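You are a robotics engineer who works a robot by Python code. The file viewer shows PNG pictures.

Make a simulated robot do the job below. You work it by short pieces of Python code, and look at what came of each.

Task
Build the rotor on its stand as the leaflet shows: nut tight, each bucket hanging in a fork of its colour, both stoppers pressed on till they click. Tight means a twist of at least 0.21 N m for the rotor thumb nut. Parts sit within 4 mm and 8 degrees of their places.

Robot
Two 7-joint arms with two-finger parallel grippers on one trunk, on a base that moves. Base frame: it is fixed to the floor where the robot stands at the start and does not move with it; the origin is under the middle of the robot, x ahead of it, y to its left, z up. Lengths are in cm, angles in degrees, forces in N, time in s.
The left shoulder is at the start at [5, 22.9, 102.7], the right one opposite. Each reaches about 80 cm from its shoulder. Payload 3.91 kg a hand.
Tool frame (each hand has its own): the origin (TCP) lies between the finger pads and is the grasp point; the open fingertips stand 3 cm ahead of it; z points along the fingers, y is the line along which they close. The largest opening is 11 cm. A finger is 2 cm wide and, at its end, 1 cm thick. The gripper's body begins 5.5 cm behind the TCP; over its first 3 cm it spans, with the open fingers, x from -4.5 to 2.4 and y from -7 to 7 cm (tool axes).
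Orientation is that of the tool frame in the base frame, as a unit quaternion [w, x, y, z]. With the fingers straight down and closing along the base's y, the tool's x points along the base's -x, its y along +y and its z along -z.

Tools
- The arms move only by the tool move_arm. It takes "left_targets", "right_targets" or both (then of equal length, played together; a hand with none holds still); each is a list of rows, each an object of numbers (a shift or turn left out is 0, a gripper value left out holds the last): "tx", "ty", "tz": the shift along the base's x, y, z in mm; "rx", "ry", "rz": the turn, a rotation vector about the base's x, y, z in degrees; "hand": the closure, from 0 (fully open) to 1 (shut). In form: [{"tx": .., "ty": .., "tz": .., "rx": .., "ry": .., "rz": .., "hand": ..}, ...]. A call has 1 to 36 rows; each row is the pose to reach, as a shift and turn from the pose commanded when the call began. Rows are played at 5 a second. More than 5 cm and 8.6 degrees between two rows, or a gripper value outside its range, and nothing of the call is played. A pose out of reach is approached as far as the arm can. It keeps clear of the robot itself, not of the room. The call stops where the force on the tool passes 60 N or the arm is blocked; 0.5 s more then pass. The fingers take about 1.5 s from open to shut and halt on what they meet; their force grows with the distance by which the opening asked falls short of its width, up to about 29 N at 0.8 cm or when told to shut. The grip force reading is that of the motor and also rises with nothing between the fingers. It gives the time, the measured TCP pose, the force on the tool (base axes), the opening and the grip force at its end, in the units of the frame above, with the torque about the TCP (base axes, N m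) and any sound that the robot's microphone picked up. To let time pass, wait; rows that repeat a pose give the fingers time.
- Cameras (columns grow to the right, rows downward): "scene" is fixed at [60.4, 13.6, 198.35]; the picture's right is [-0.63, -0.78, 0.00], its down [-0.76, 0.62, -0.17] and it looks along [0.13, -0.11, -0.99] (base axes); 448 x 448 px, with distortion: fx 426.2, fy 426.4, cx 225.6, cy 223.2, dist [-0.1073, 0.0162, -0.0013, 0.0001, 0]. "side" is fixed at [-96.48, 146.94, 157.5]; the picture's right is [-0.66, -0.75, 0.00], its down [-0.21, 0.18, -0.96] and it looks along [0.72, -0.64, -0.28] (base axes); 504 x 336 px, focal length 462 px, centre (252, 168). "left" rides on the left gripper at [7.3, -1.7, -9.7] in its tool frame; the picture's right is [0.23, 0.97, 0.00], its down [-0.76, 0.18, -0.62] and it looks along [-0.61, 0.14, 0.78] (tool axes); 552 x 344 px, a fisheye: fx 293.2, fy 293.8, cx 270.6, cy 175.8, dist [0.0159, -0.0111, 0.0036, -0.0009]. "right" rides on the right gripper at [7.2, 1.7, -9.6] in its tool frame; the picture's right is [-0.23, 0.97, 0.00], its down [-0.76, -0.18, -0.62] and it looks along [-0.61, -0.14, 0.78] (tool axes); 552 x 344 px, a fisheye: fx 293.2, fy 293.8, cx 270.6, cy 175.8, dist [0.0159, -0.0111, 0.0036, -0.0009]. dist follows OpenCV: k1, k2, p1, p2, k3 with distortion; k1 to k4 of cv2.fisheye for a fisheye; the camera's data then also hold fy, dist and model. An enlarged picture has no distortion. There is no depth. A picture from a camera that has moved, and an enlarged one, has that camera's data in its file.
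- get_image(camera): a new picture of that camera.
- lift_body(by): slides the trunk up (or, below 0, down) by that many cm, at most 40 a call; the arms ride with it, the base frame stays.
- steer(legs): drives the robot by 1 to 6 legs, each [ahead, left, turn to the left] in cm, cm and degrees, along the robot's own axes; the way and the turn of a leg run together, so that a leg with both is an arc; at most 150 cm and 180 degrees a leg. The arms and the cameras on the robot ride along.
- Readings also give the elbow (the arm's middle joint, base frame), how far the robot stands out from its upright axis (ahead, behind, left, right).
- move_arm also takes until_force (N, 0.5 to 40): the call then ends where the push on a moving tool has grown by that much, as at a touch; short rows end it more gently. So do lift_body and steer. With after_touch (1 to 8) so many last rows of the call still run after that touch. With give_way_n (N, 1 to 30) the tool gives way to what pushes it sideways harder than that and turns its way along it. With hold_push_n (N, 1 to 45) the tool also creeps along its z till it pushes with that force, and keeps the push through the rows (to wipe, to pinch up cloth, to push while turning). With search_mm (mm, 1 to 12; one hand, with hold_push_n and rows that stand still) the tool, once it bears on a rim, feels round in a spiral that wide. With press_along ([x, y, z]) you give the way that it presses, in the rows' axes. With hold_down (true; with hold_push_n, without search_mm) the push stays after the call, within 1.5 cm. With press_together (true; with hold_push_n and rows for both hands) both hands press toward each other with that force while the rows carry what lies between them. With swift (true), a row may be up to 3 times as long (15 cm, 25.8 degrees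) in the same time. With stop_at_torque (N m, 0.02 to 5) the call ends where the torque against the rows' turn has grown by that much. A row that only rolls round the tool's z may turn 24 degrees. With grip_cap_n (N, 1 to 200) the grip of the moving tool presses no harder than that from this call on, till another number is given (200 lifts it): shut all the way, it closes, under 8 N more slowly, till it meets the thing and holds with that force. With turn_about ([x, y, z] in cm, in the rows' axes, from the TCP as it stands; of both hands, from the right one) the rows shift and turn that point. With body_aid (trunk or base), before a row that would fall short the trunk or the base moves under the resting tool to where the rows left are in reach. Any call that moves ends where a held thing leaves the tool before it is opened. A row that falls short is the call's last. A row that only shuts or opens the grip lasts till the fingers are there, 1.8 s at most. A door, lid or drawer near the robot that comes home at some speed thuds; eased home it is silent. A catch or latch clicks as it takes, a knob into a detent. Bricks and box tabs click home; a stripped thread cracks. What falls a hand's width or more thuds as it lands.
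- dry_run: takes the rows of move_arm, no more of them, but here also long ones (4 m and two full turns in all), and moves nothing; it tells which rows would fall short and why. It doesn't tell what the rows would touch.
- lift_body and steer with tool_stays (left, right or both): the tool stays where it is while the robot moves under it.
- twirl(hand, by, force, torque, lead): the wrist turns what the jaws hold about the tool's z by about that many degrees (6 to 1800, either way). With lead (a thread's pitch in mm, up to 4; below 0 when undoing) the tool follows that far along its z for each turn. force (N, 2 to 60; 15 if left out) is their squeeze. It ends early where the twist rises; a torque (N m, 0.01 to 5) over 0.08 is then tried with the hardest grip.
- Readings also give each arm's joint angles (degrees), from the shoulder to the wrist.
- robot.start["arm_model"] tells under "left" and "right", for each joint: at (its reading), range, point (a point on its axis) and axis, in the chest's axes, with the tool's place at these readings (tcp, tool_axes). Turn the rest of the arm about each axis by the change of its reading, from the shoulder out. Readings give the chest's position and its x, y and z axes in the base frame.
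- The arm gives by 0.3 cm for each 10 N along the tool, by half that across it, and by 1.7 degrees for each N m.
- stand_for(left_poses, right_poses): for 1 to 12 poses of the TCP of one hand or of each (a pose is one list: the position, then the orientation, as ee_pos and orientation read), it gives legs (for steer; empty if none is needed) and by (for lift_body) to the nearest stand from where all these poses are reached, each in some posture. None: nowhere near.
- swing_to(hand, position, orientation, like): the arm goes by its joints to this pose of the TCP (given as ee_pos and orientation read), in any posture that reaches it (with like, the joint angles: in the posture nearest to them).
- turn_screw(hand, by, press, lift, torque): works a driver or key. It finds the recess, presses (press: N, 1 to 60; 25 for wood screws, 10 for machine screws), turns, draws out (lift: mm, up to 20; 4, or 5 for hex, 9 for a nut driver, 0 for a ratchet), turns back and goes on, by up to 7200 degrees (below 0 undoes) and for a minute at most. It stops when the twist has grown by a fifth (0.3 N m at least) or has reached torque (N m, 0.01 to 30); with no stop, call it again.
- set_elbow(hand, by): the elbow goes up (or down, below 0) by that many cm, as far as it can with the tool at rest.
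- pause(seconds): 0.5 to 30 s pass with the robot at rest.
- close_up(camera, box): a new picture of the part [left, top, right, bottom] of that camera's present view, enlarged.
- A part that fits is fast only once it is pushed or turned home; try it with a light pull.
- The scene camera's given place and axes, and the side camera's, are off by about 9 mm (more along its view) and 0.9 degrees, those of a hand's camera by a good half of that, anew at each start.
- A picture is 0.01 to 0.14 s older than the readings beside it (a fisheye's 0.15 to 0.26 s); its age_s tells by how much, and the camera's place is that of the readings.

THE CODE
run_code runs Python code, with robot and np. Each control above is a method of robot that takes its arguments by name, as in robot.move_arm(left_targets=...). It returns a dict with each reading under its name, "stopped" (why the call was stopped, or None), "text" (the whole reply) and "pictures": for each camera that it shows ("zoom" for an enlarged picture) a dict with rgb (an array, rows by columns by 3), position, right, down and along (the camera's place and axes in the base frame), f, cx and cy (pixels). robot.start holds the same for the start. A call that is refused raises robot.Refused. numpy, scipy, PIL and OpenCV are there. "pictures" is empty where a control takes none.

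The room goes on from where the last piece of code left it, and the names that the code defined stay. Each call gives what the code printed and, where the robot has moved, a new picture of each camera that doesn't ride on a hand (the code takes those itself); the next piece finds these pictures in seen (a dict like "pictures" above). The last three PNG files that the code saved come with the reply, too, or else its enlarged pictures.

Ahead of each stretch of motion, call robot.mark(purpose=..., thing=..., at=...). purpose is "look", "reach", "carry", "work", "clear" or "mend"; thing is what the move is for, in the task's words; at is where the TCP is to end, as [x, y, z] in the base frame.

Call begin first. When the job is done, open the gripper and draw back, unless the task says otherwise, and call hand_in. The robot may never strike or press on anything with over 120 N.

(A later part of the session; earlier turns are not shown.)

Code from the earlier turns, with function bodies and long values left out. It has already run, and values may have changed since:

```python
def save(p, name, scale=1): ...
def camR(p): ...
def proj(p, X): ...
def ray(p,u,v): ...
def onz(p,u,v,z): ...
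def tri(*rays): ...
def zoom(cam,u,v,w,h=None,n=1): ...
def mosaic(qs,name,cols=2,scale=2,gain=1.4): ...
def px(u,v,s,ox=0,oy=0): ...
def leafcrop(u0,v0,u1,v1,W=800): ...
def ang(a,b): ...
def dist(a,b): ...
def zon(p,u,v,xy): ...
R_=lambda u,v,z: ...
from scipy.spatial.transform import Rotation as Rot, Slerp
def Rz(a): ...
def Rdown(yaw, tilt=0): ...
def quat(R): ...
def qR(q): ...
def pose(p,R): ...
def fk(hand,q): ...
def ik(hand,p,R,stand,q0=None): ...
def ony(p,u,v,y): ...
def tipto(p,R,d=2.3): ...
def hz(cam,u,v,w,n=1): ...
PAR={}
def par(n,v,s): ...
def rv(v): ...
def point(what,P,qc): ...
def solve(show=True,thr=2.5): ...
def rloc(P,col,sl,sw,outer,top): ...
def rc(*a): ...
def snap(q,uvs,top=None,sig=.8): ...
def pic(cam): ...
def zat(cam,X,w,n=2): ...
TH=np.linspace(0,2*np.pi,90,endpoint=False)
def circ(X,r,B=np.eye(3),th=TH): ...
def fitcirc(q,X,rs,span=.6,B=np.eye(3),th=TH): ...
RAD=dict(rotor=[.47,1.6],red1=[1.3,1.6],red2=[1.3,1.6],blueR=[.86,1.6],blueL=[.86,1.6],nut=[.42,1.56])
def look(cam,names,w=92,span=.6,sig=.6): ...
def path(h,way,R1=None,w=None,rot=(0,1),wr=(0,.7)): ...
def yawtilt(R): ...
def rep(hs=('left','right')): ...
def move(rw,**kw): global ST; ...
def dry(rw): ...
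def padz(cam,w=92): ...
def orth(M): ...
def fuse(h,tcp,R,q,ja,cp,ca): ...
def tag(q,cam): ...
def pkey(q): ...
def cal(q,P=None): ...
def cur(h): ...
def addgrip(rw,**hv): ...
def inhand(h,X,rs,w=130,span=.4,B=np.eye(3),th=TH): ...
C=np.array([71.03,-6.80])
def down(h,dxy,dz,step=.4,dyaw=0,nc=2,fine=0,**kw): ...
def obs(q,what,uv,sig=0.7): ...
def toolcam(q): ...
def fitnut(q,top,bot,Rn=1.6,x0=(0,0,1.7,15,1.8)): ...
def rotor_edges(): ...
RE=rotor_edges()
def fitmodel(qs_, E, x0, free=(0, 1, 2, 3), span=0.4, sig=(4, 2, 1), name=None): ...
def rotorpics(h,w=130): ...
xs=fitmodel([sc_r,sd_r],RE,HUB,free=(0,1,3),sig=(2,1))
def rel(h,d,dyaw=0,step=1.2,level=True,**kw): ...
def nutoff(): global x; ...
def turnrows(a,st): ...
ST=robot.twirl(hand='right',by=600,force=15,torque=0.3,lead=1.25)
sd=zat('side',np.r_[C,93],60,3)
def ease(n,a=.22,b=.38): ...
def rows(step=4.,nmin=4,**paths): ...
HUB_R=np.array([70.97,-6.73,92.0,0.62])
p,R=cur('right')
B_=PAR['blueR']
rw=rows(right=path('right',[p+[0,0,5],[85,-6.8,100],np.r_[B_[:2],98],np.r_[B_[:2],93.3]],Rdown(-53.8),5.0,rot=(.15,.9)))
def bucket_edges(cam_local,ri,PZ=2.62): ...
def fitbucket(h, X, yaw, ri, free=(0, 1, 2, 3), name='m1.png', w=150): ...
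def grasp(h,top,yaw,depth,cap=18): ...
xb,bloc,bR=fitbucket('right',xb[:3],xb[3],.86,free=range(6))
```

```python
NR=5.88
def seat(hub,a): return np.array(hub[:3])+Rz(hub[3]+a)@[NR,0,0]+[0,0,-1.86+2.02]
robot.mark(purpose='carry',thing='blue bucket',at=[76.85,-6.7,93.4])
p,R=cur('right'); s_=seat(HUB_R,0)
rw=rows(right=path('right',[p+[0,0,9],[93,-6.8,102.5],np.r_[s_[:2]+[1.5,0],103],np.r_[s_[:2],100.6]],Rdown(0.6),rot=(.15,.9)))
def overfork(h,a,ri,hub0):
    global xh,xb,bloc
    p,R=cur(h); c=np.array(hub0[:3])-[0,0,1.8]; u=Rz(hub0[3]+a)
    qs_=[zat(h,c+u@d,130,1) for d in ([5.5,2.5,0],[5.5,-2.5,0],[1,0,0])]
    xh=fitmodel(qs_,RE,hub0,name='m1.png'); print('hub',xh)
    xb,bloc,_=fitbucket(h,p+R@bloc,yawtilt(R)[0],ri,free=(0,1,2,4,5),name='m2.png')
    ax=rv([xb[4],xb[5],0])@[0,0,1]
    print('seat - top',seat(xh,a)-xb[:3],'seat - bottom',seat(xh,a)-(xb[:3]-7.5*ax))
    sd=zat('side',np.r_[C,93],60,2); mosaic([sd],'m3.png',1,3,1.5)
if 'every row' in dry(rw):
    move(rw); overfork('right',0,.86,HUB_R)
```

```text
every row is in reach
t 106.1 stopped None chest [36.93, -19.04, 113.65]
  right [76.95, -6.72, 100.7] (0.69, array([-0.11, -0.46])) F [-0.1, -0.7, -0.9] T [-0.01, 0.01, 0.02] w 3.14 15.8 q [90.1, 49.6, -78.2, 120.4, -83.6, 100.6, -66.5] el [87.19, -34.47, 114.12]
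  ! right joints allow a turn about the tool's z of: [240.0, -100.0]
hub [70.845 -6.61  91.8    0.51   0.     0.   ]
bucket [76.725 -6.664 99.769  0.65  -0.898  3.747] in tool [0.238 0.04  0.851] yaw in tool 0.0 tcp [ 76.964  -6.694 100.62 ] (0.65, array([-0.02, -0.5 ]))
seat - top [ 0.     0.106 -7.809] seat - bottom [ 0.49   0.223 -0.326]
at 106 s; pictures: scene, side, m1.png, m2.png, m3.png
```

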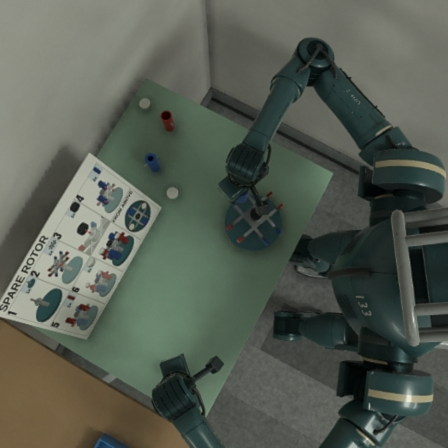

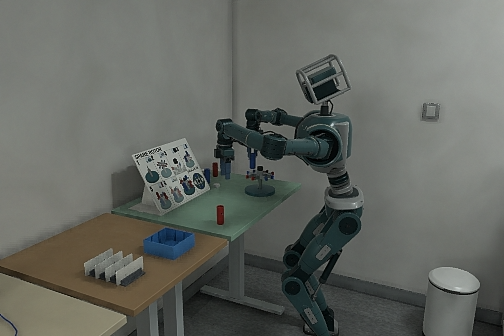

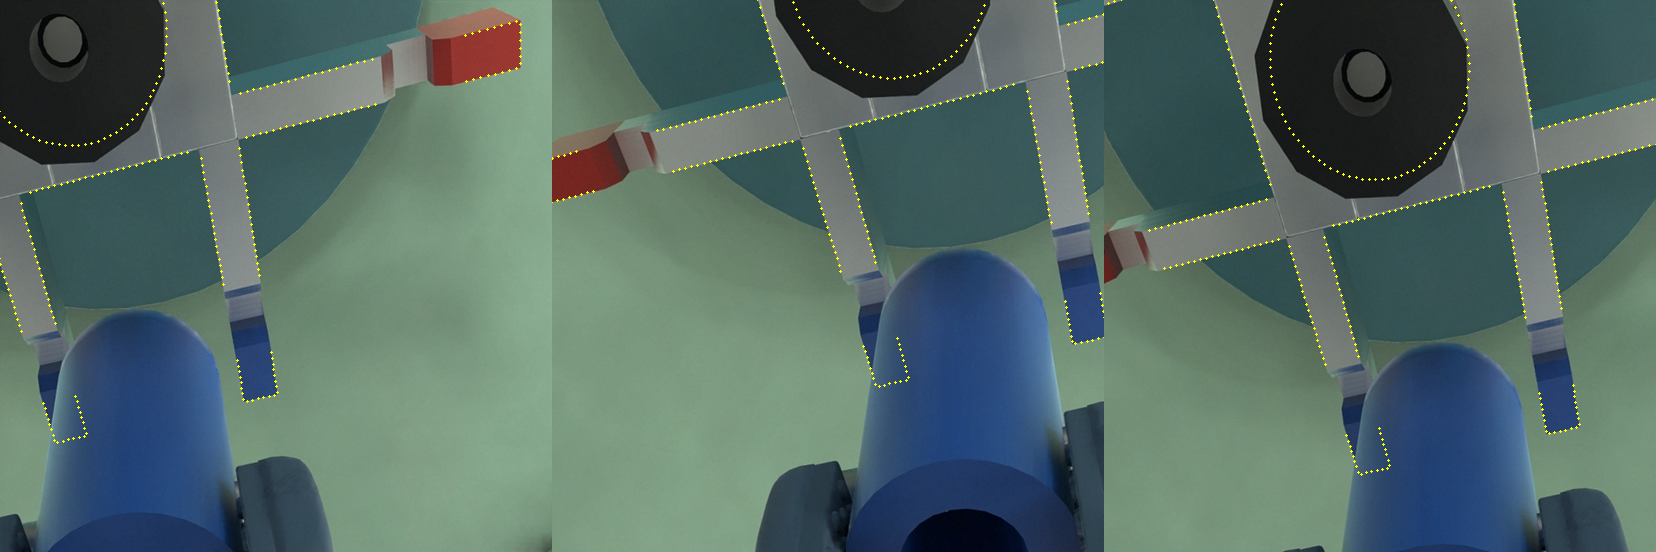

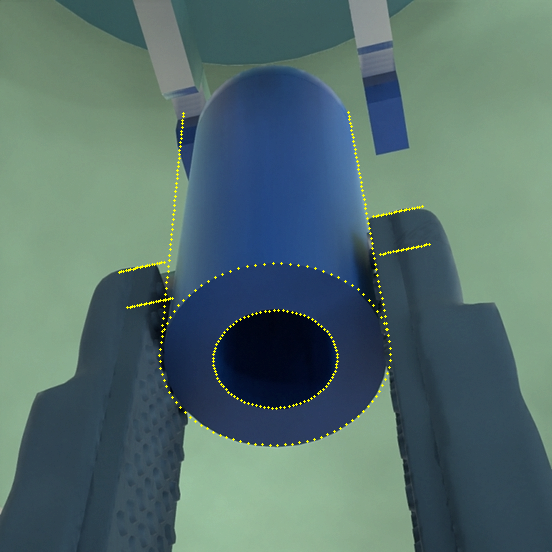

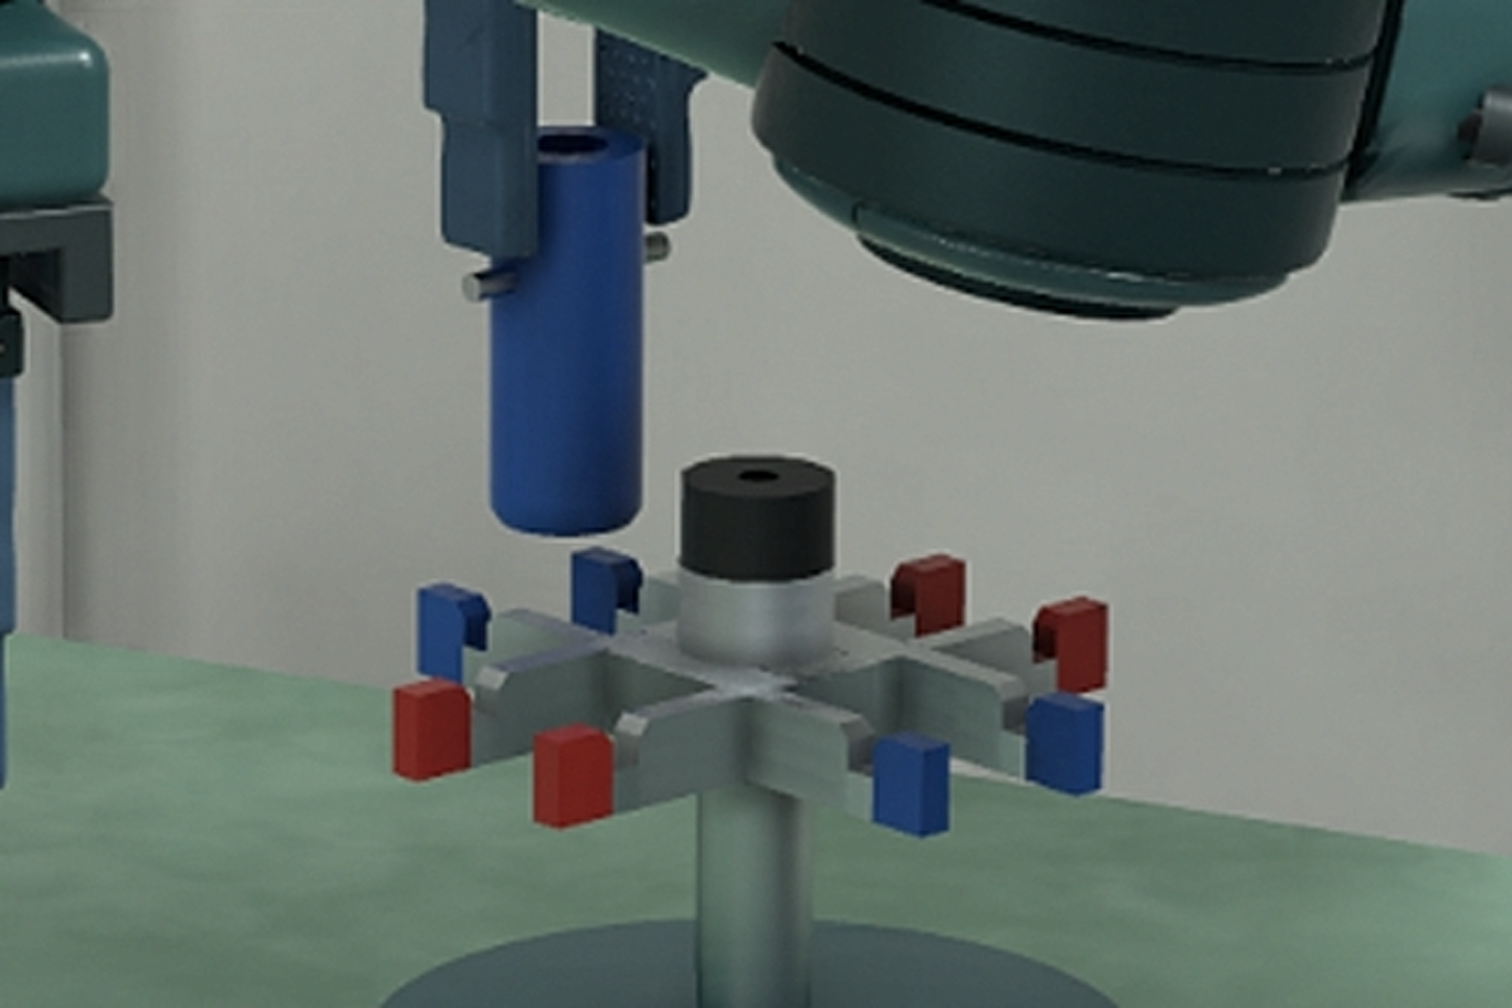

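```python
def fitbucket(h,X,yaw,ri,free=(0,1,2,3),name='m1.png',w=150,pins=True):
    q=zat(h,np.array(X)-[0,0,2],w); qc=cal(q)
    E=bucket_edges(Rz(-yaw)@(qc['position']-X),ri)
    if not pins or 3 not in free: E=E[:-80]
    xb=fitmodel([q],E,np.r_[X,yaw],free=free,name=name)
    loc=qc['R'].T@(xb[:3]-qc['tcp']); print('bucket',xb,'in tool',loc,'yaw in tool',round(xb[3]-yawtilt(qc['R'])[0],2),'tcp',qc['tcp'],yawtilt(qc['R']))
    return xb,loc,qc['R'].T@rv([xb[4],xb[5],0])@Rz(xb[3])
def down(h,dxy,dz,step=.48,R1=None,nc=2,fine=0,**kw):
    zs=list(np.linspace(0,dz-fine,int(np.ceil((dz-fine)/step))+1)[1:])
    if fine: zs+=list(np.linspace(dz-fine,dz,int(np.ceil(fine/.2))+1)[1:])
    r=np.zeros(3) if R1 is None else np.degrees(Rot.from_matrix(R1@cur(h)[1].T).as_rotvec())
    rs=[]
    for i,zz in enumerate(zs):
        a=min(1,(i+1)/nc); rs.append(dict(zip(['tx','ty','tz','rx','ry','rz'],[float(v) for v in [dxy[0]*10*a,dxy[1]*10*a,-zz*10,*(r*a)]])))
    return move({h+'_targets':rs},**kw)
bloc=np.array([-.035,-.023,1.3])
print('side: bucket vs seat',zon(cal(zat('side',np.r_[C,93],60,1)),*px(565.5,510,3),seat(xs,0))-seat(xs,0))
down('right',[-.2,.12],7.6,R1=Rdown(0.6),fine=1.2,until_force=5)
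overfork('right',0,.86,HUB_R)
```

```text
side: bucket vs seat [-0.02  -0.023 -0.328]
t 110.8 stopped stopped in row 20 (right hand): the force on the tool changed by as much as was asked; the commanded pose now lies on the row's line, as far along as the tool got chest [36.91, -19.05, 113.64]
  right [76.79, -6.69, 93.37] (0.57, array([-0.12,  0.34])) F [-0.5, -0.4, 0.9] T [0.0, -0.01, 0.04] w 3.14 15.5 q [81.6, 50.4, -82.9, 121.9, -94.3, 93.1, -67.0] el [87.05, -34.92, 110.77]
  ! right joints allow a turn about the tool's z of: [240.0, -100.0]
  ! stopped in row 20 (right hand): the force on the tool changed by as much as was asked; the commanded pose now lies on the row's line, as far along as the tool got
hub [71.015 -6.748 91.969  0.49   0.     0.   ]
bucket [76.761 -6.625 92.157  0.67   0.73   0.001] in tool [ 0.008 -0.013  1.194] yaw in tool 0.0 tcp [76.77  -6.618 93.35 ] (0.67, array([-0.03,  0.26]))
seat - top [ 0.134 -0.072 -0.028] seat - bottom [ 0.134 -0.168  7.471]
at 111 s; pictures: scene, side, m1.png, m2.png, m3.png
```

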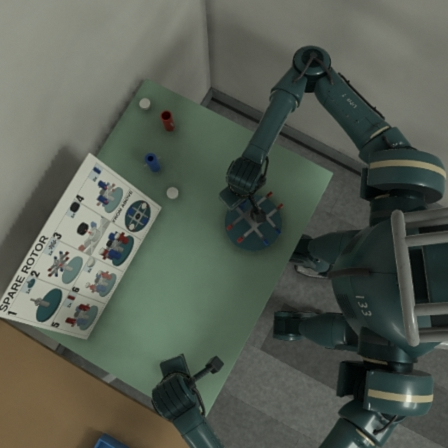

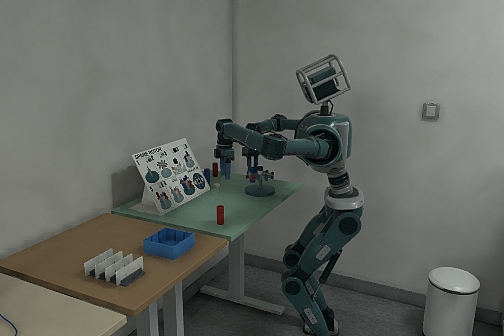

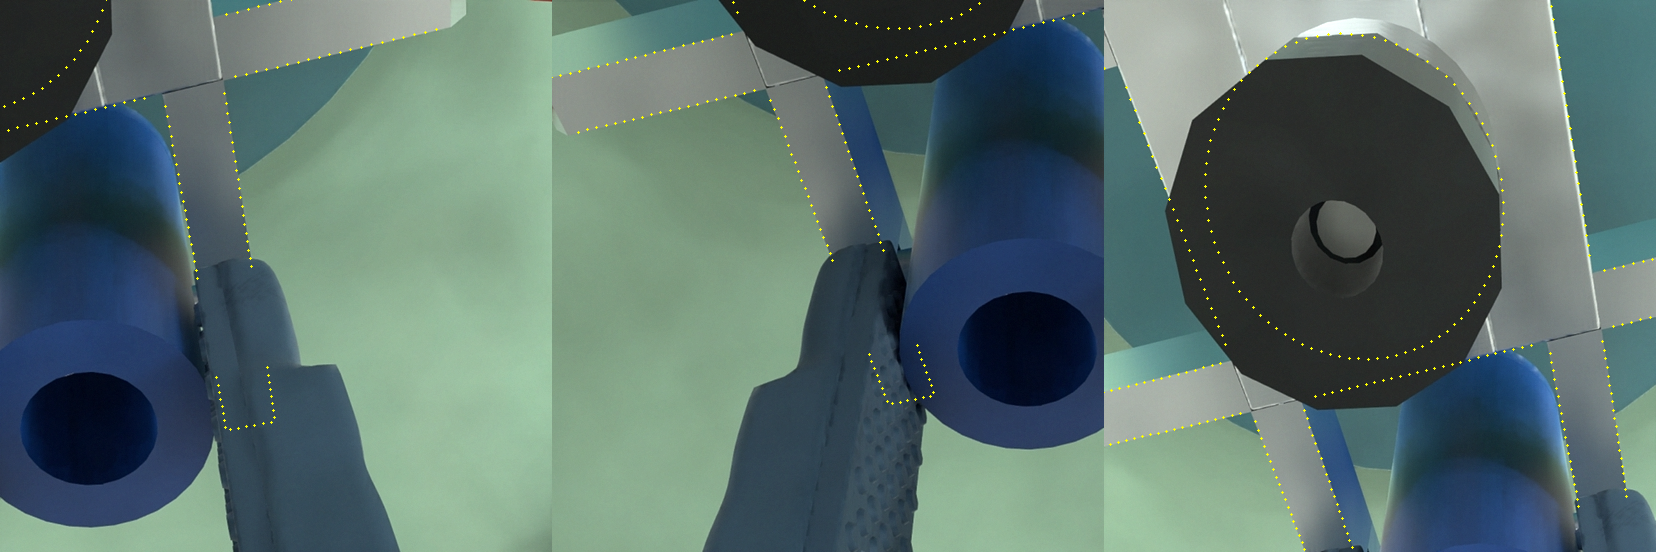

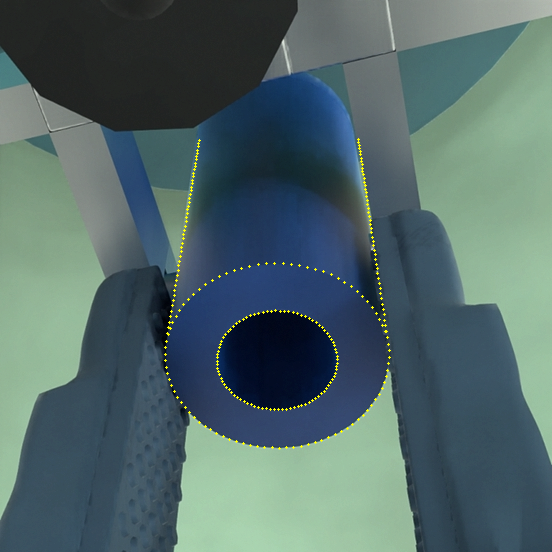

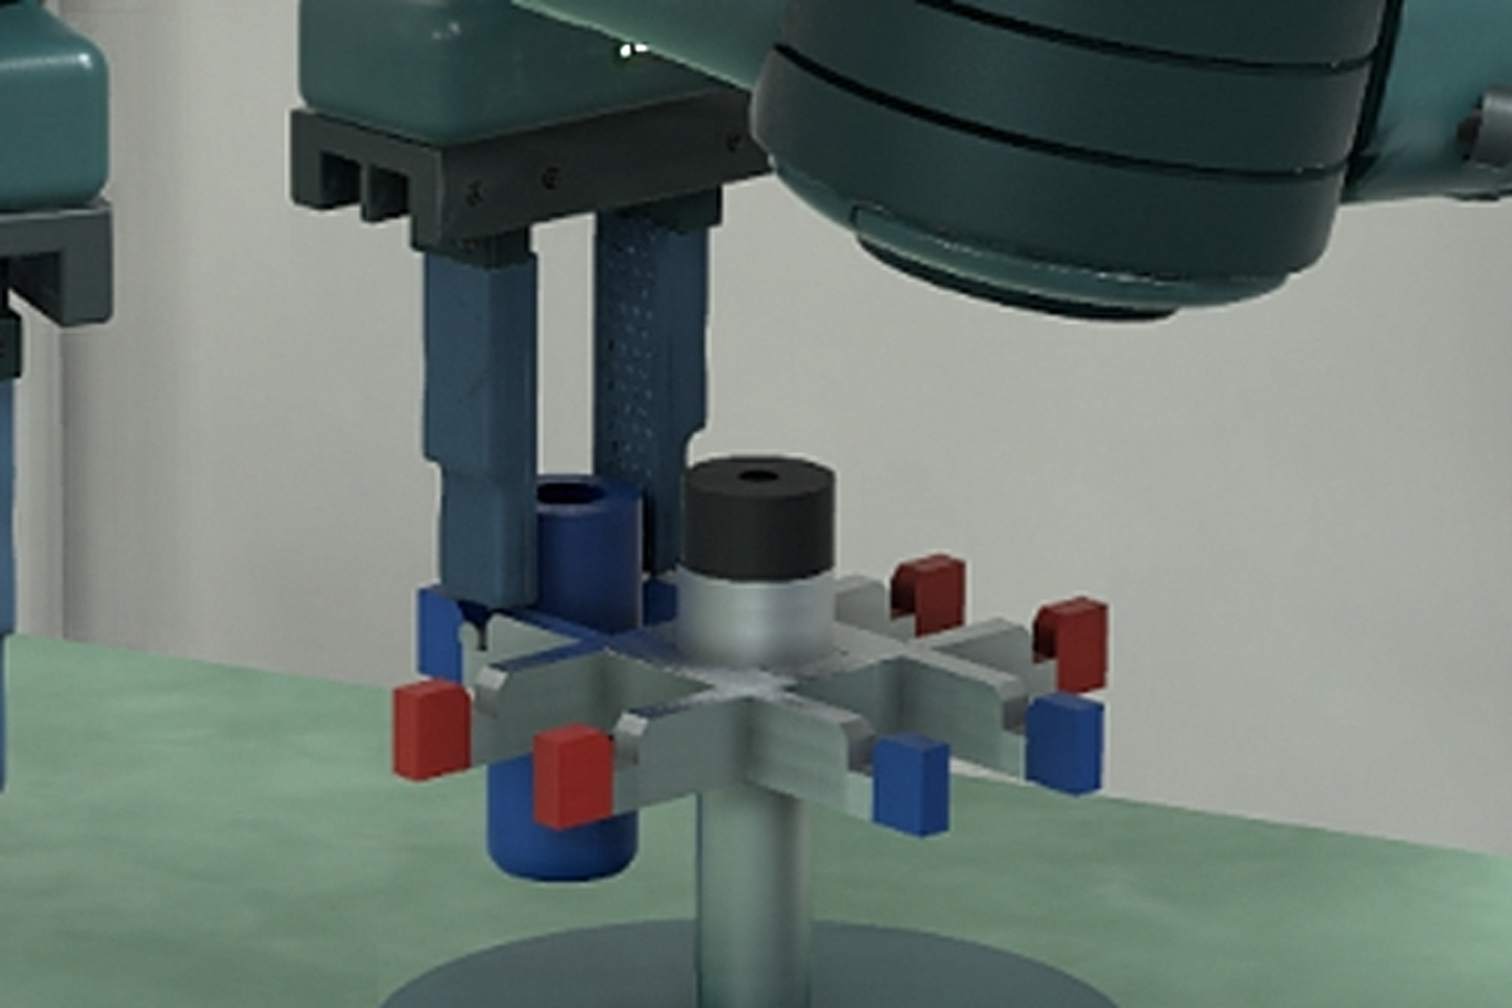

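```python
robot.mark(purpose='reach',thing='second blue bucket',at=[101.8,4.6,89.1])
p,R=cur('right'); B_=PAR['blueL']+[-.1,-.1,.06]
rw=rows(right=path('right',[p+[0,0,6],[90,-1,100],np.r_[B_[:2],98],np.r_[B_[:2],93.3]],Rdown(-9.8),rot=(.15,.9)))
rw['right_targets']=[dict(hand=1-4.9/11)]+rw['right_targets']
if 'every row' in dry(rw):
    move(rw)
    r6=pic('right'); mosaic([r6],'m1.png',1,2,1.4)
    xb,_,_=fitbucket('right',B_,-9.8,.86,name='m2.png')
    sc=zat('scene',np.r_[C,90],72,2); mosaic([sc],'m3.png',1,2,1.5)
```

```text
every row is in reach
t 114.1 stopped None chest [36.92, -19.04, 113.65]
  right [101.62, 4.54, 93.15] (-9.98, array([0.12, 0.1 ])) F [0.9, 0.7, 0.2] T [-0.02, 0.0, -0.01] w 4.84 0.1 q [85.8, 22.9, -82.0, 39.8, -97.5, 91.0, -110.8] el [84.62, -20.09, 111.94]
  ! right joints allow a turn about the tool's z of: [280.0, -60.0]
bucket [101.774   4.669  87.65   -8.558   0.      0.   ] in tool [-0.064  0.07   5.431] yaw in tool 1.37 tcp [101.686   4.608  93.08 ] (-9.93, array([0.13, 0.03]))
at 114 s; pictures: scene, side, m1.png, m2.png, m3.png
```

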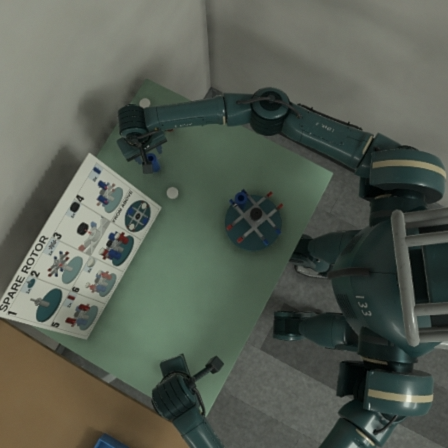

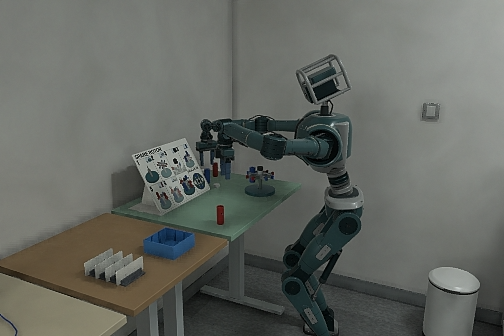

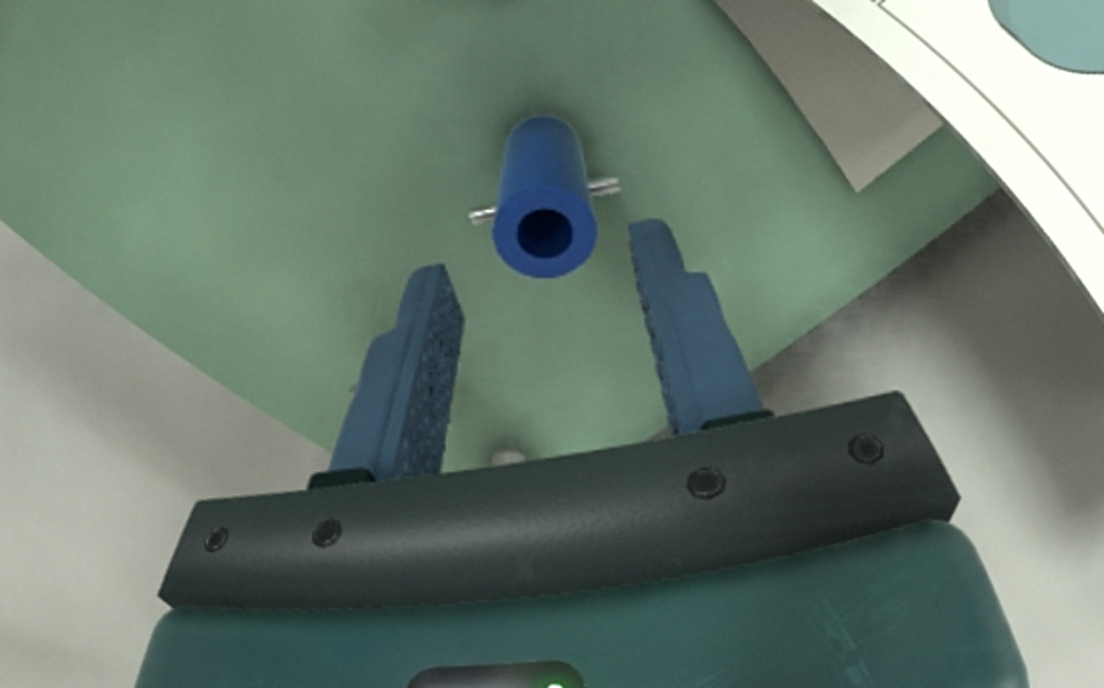

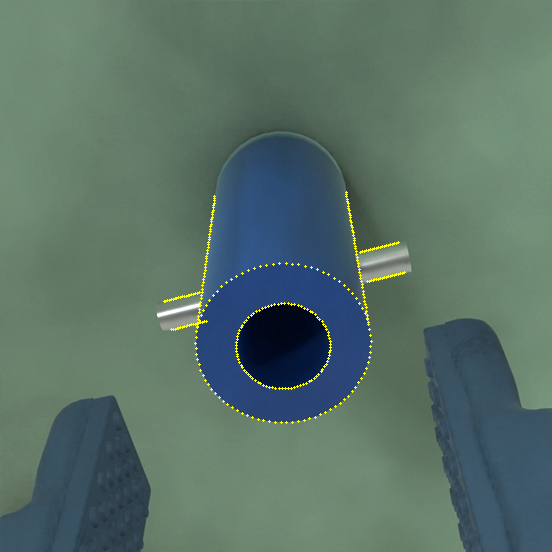

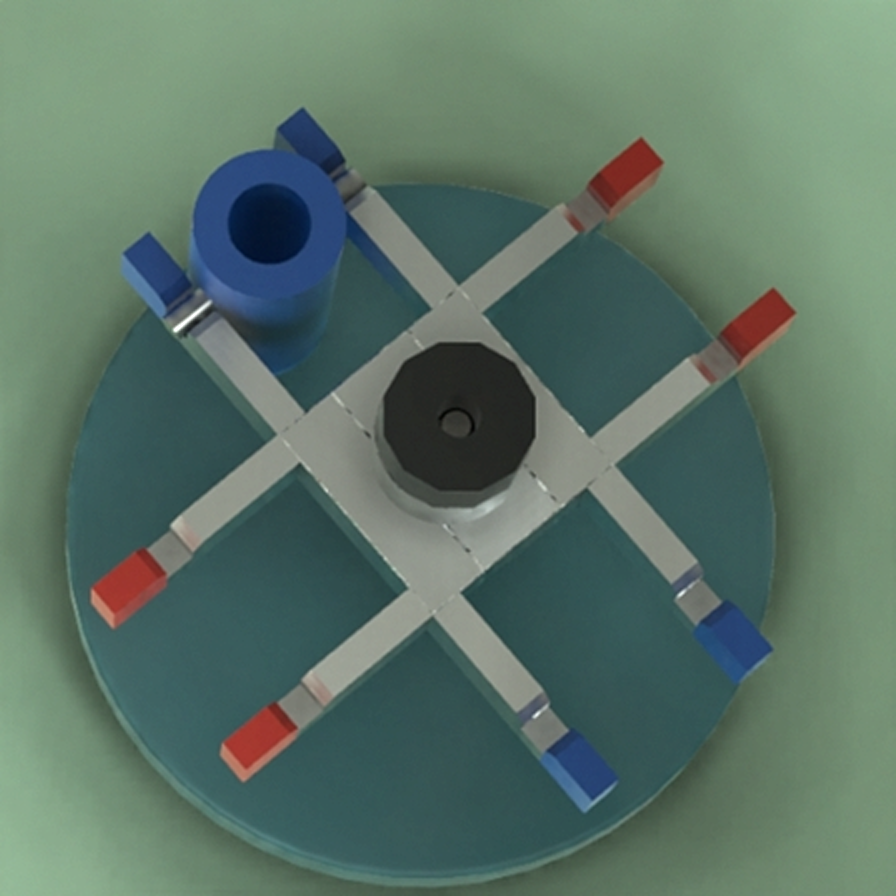

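```python
grasp('right',xb,-9.0,1.5)
xb,bloc,bR=fitbucket('right',xb[:3],-9.0,.86,free=(0,1,2,4,5))
HUB_R=np.array([71.0,-6.74,91.98,0.55])
def tail(rw):
    # ease the last step out over one more row, so that the late hand picture shows the hand at rest
    for v in rw.values():
        a,b=v[-2],v[-1]; v.insert(-1,{k_:b[k_]+.15*(a.get(k_,b[k_])-b[k_]) for k_ in b})
    return rw
if 3.0<ST['right_grip_width']<3.3 and abs(bloc[0])<.4:
    robot.mark(purpose='carry',thing='second blue bucket',at=[65.1,-6.8,93.5])
    p,R=cur('right'); s_=seat(HUB_R,180)-Rdown(.55)@bloc
    rw=tail(rows(right=path('right',[p+[0,0,10],[93,2.5,104.5],[69,-.5,105],np.r_[s_[:2]+[0,.5],104],np.r_[s_[:2],100.7]],Rdown(0.55),rot=(.15,.9))))
    if 'every row' in dry(rw):
        move(rw); overfork('right',180,.86,HUB_R)
```

```text
t 116.7 stopped None chest [36.92, -19.04, 113.65]
  right [101.61, 4.49, 89.35] (-9.18, array([0.12, 0.11])) F [0.1, 0.4, 0.1] T [0.0, 0.0, 0.02] w 3.15 16.2 q [82.4, 22.4, -82.5, 38.7, -98.0, 87.2, -112.1] el [84.35, -20.19, 109.67]
  ! right joints allow a turn about the tool's z of: [280.0, -60.0]
bucket [101.724   4.529  87.879  -9.      0.455   0.257] in tool [-0.1   -0.008  1.446] yaw in tool 0.19 tcp [101.624   4.55   89.325] (-9.19, array([0.1 , 0.12]))
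every row is in reach
t 120.8 stopped None chest [36.93, -19.05, 113.66]
  right [65.24, -6.8, 100.79] (0.69, array([ 0.  , -0.34])) F [-0.5, 0.3, -1.3] T [0.04, 0.03, -0.01] w 3.15 16.3 q [94.7, 36.6, -80.6, 132.7, -78.7, 96.5, -40.9] el [86.76, -27.39, 116.18]
  ! right joints allow a turn about the tool's z of: [260.0, -130.0]
hub [71.034 -6.714 91.942  0.601  0.     0.   ]
bucket [65.336 -6.732 99.318  0.7   -0.068  0.349] in tool [-0.101 -0.007  1.446] yaw in tool 0.0 tcp [ 65.235  -6.718 100.763] (0.7, array([-0.01, -0.32]))
seat - top [-0.182 -0.043 -7.215] seat - bottom [-0.136 -0.034  0.285]
at 121 s; pictures: scene, side, m1.png, m2.png, m3.png
```

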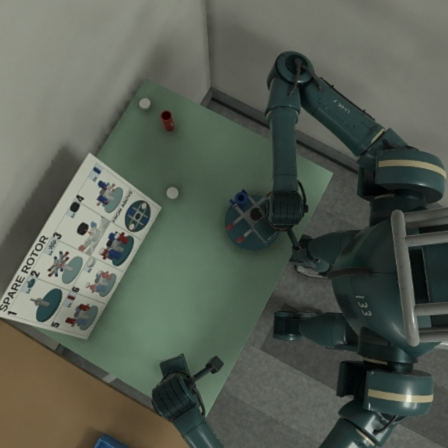

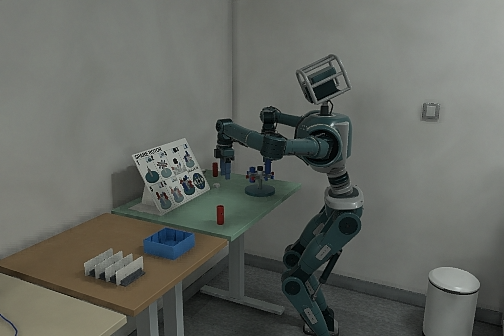

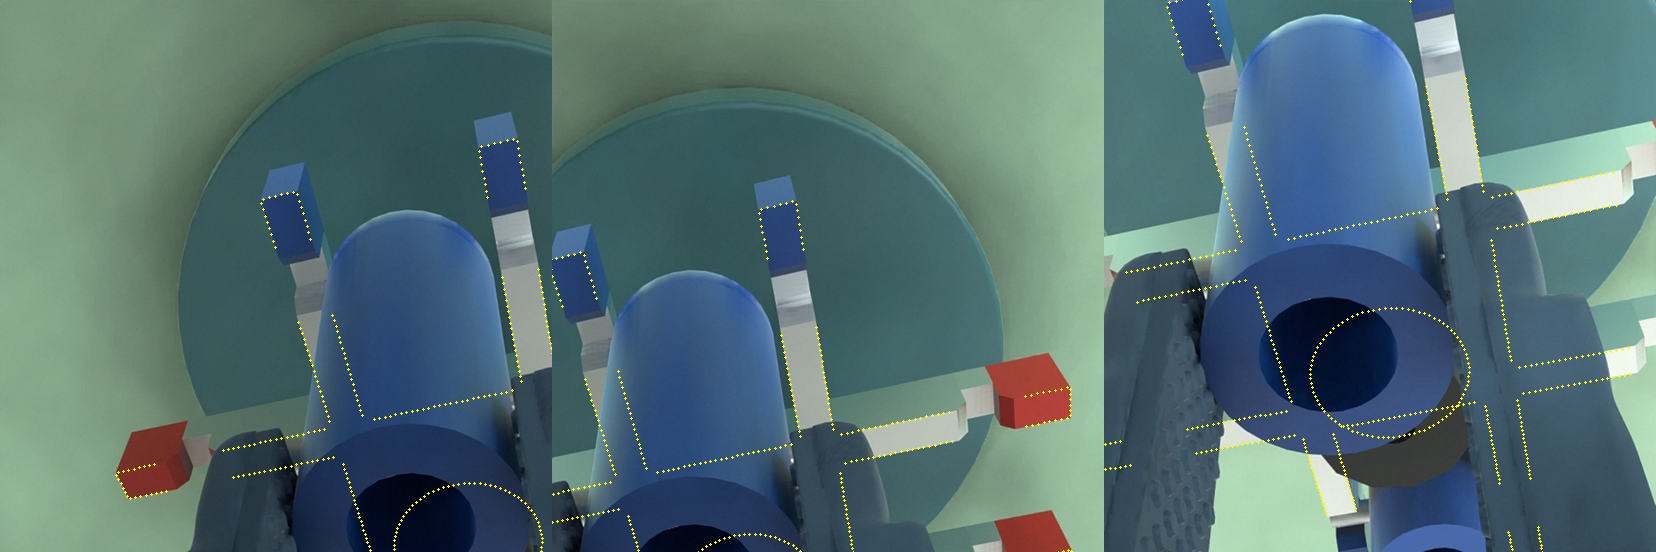

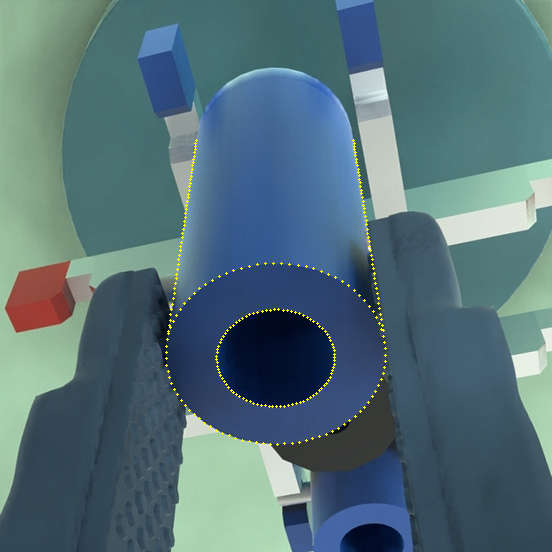

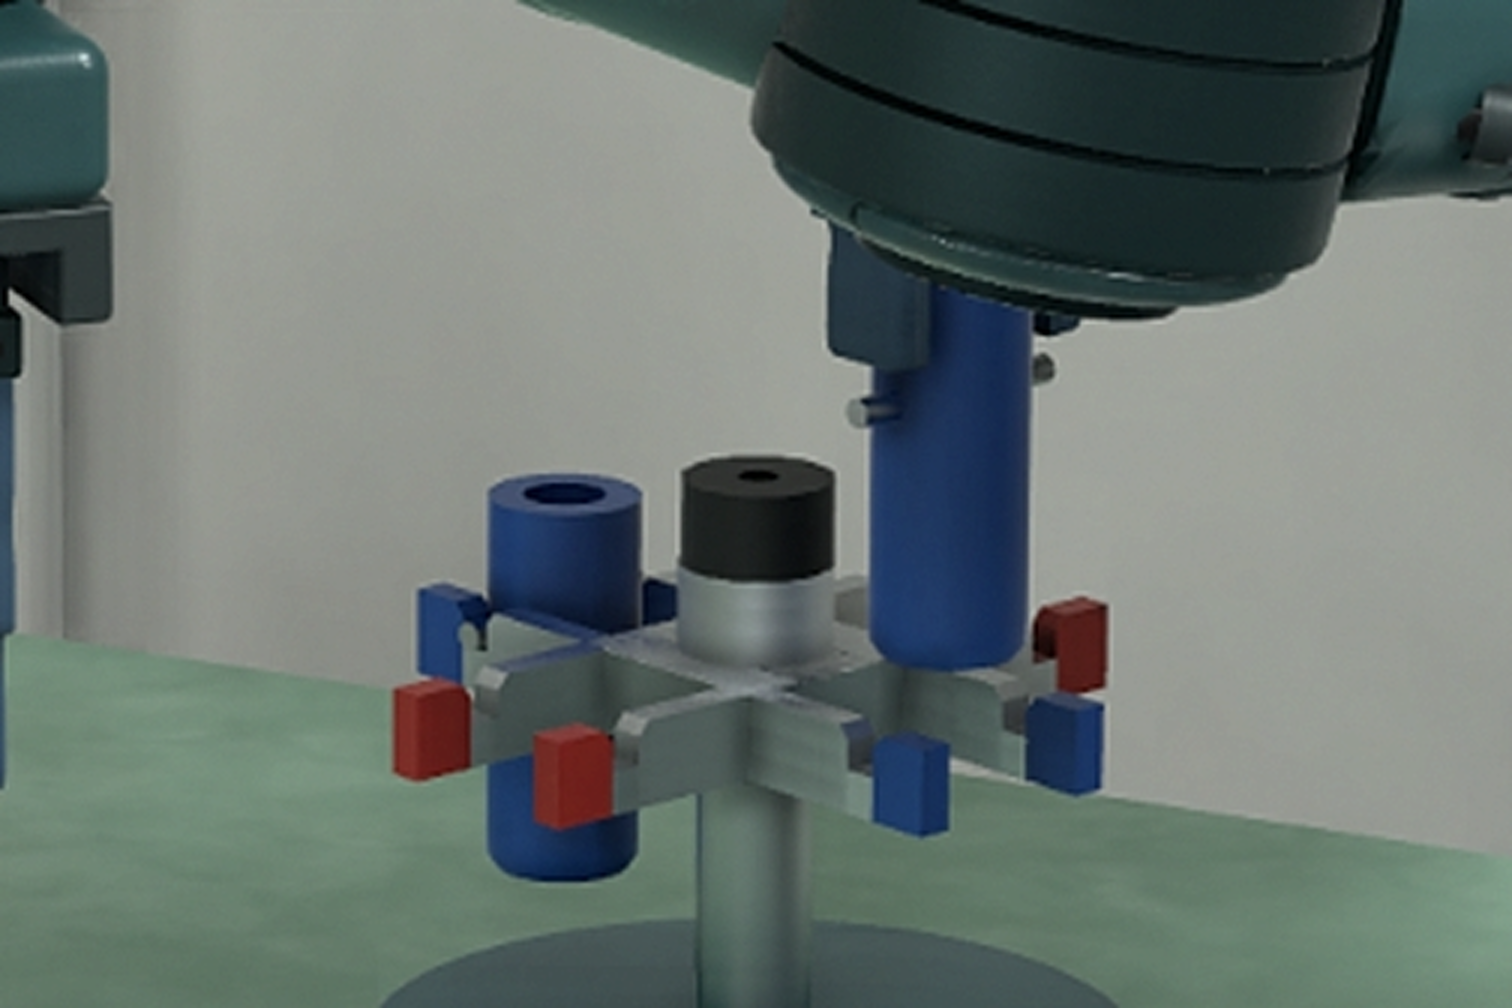

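```python
NR=5.8
down('right',[-.08,-.04],7.7,fine=1.2,until_force=5)
overfork('right',180,.86,HUB_R)
```

```text
t 125.0 stopped stopped in row 19 (right hand): the force on the tool changed by as much as was asked; the commanded pose now lies on the row's line, as far along as the tool got chest [36.92, -19.05, 113.66]
  right [65.04, -6.68, 93.74] (0.69, array([ 0.  , -0.23])) F [0.6, -0.2, 0.3] T [0.03, -0.02, 0.03] w 3.15 15.9 q [86.1, 36.8, -88.5, 134.2, -92.7, 91.7, -40.7] el [86.97, -27.5, 112.15]
  ! right joints allow a turn about the tool's z of: [210.0, -130.0]
  ! stopped in row 19 (right hand): the force on the tool changed by as much as was asked; the commanded pose now lies on the row's line, as far along as the tool got
hub [71.033 -6.695 91.976  0.59   0.     0.   ]
bucket [65.142 -6.72  92.215  0.7    0.079  0.294] in tool [-0.098 -0.009  1.438] yaw in tool 0.0 tcp [65.043 -6.708 93.653] (0.7, array([ 0.04, -0.2 ]))
seat - top [ 0.09  -0.035 -0.08 ] seat - bottom [ 0.129 -0.045  7.42 ]
at 125 s; pictures: scene, side, m1.png, m2.png, m3.png
```

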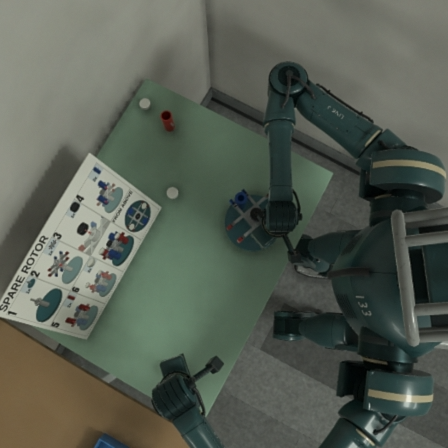

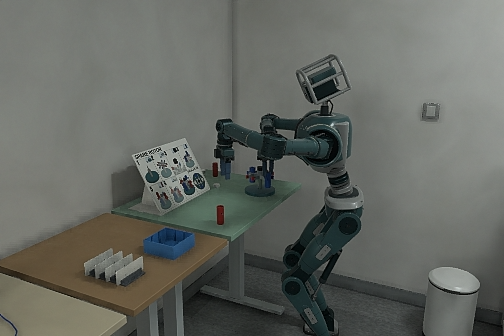

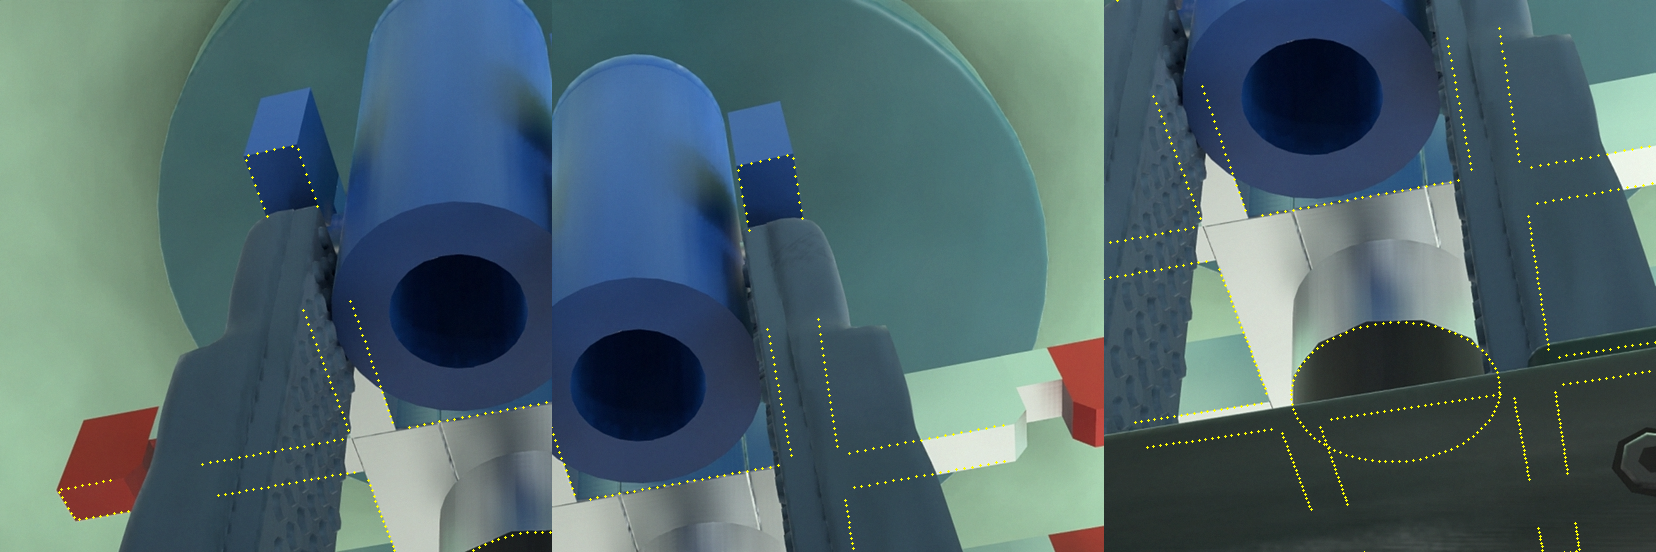

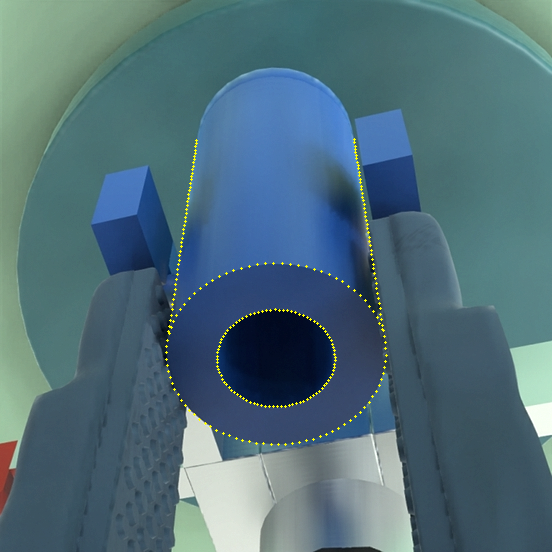

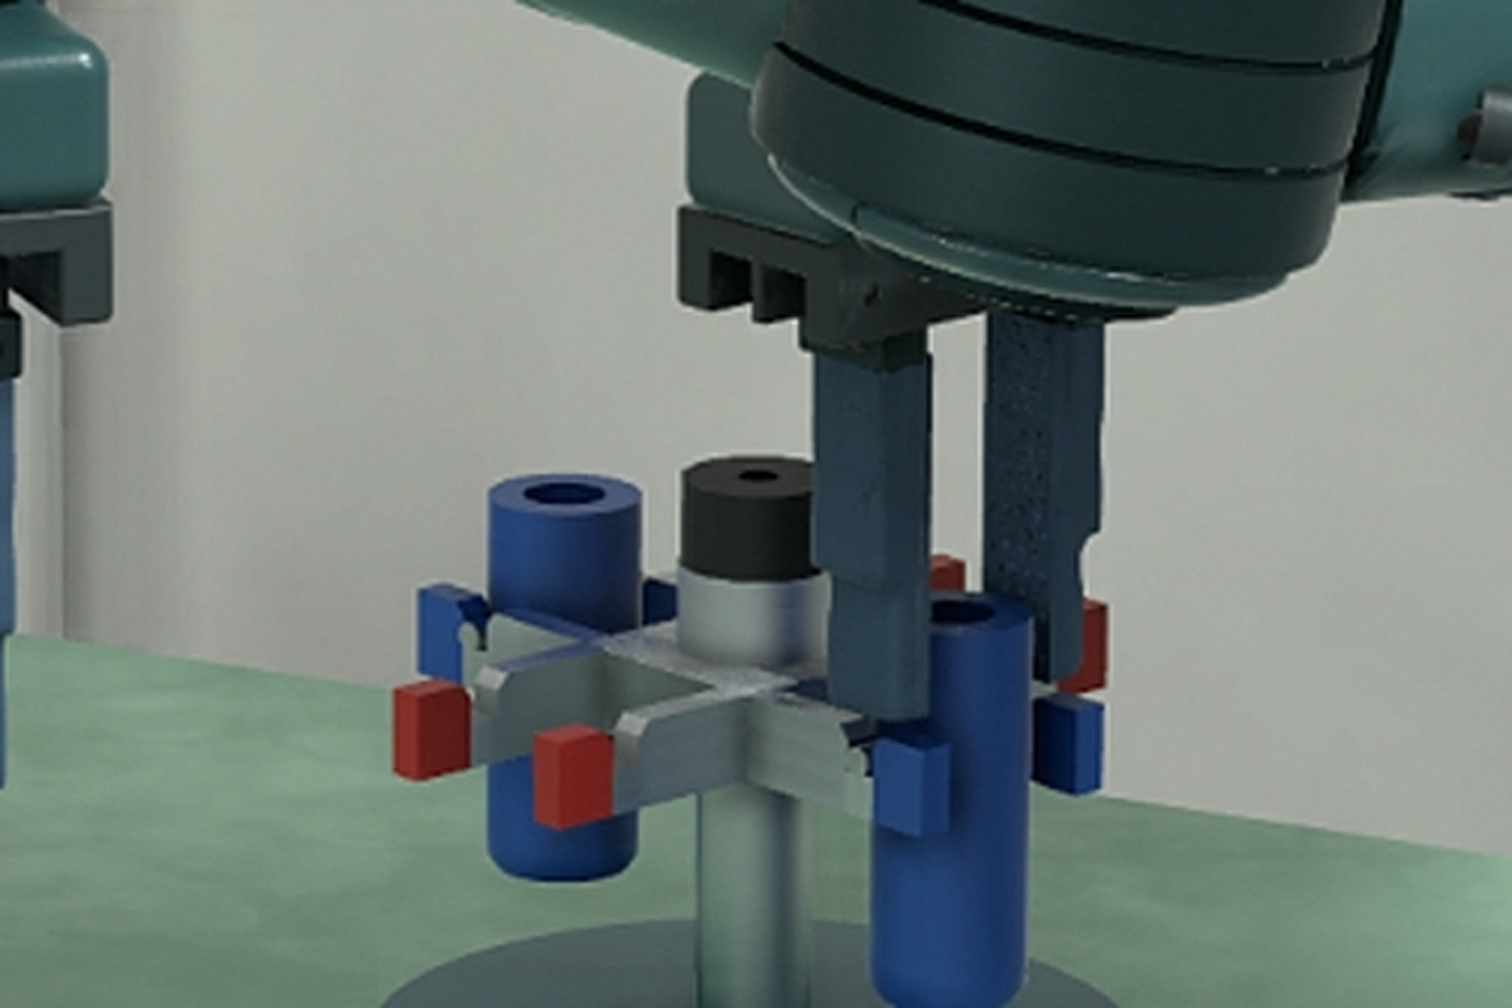

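```python
NR=5.83
robot.mark(purpose='reach',thing='red buckets',at=[109.1,-6.4,88.6])
p,R=cur('right'); B_=PAR['red2']+[-.05,-.05,.08]; B1=PAR['red1'].copy()
rw=tail(rows(right=path('right',[p+[0,0,7],[72,-6.6,101],[100,-6.5,100],np.r_[B_[:2],98],np.r_[B_[:2],93.3]],Rdown(2.3),rot=(.15,.9)),
        left=path('left',[np.r_[B1[:2],99],np.r_[B1[:2],93.3]],Rdown(75))))
rw['right_targets']=[dict(hand=1-4.9/11)]+rw['right_targets']; rw['left_targets']=[dict(tx=0.)]+rw['left_targets']
if 'every row' in dry(rw):
    move(rw)
    mosaic([pic('left'),pic('right')],'m1.png',1,2,1.3)
    xr,_,_=fitbucket('right',B_,92.3,1.3,name='m2.png')
    xl,_,_=fitbucket('left',B1,75,1.3,name='m3.png')
```

```text
every row is in reach
t 129.8 stopped None chest [36.92, -19.04, 113.62]
  right [109.11, -6.44, 93.48] (2.18, array([-0.23,  0.11])) F [-0.6, -0.9, 0.8] T [0.02, 0.01, -0.02] w 4.84 0.1 q [86.7, 34.8, -83.8, 37.3, -94.8, 90.6, -137.3] el [86.42, -26.29, 112.37]
  left [50.66, 34.79, 93.41] (75.05, array([-0.18, -0.14])) F [-0.3, 0.8, -0.7] T [0.01, -0.01, -0.01] w 5.34 0.0 q [94.9, 58.8, -98.8, 100.0, -88.2, 85.2, -106.6] el [20.72, 31.87, 114.83]
  ! left joints allow a turn about the tool's z of: [60.0, -280.0]
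  ! right joints allow a turn about the tool's z of: [310.0, -30.0]
bucket [109.07   -6.327  87.749  93.714   0.      0.   ] in tool [-0.01   0.135  5.621] yaw in tool 91.48 tcp [109.087  -6.467  93.37 ] (2.23, array([-0.22,  0.05]))
bucket [50.739 34.669 87.766 76.221  0.     0.   ] in tool [ 0.059 -0.168  5.568] yaw in tool 1.1 tcp [50.611 34.779 93.334] (75.12, array([-0.2 , -0.11]))
at 130 s; pictures: scene, side, m1.png, m2.png, m3.png
```

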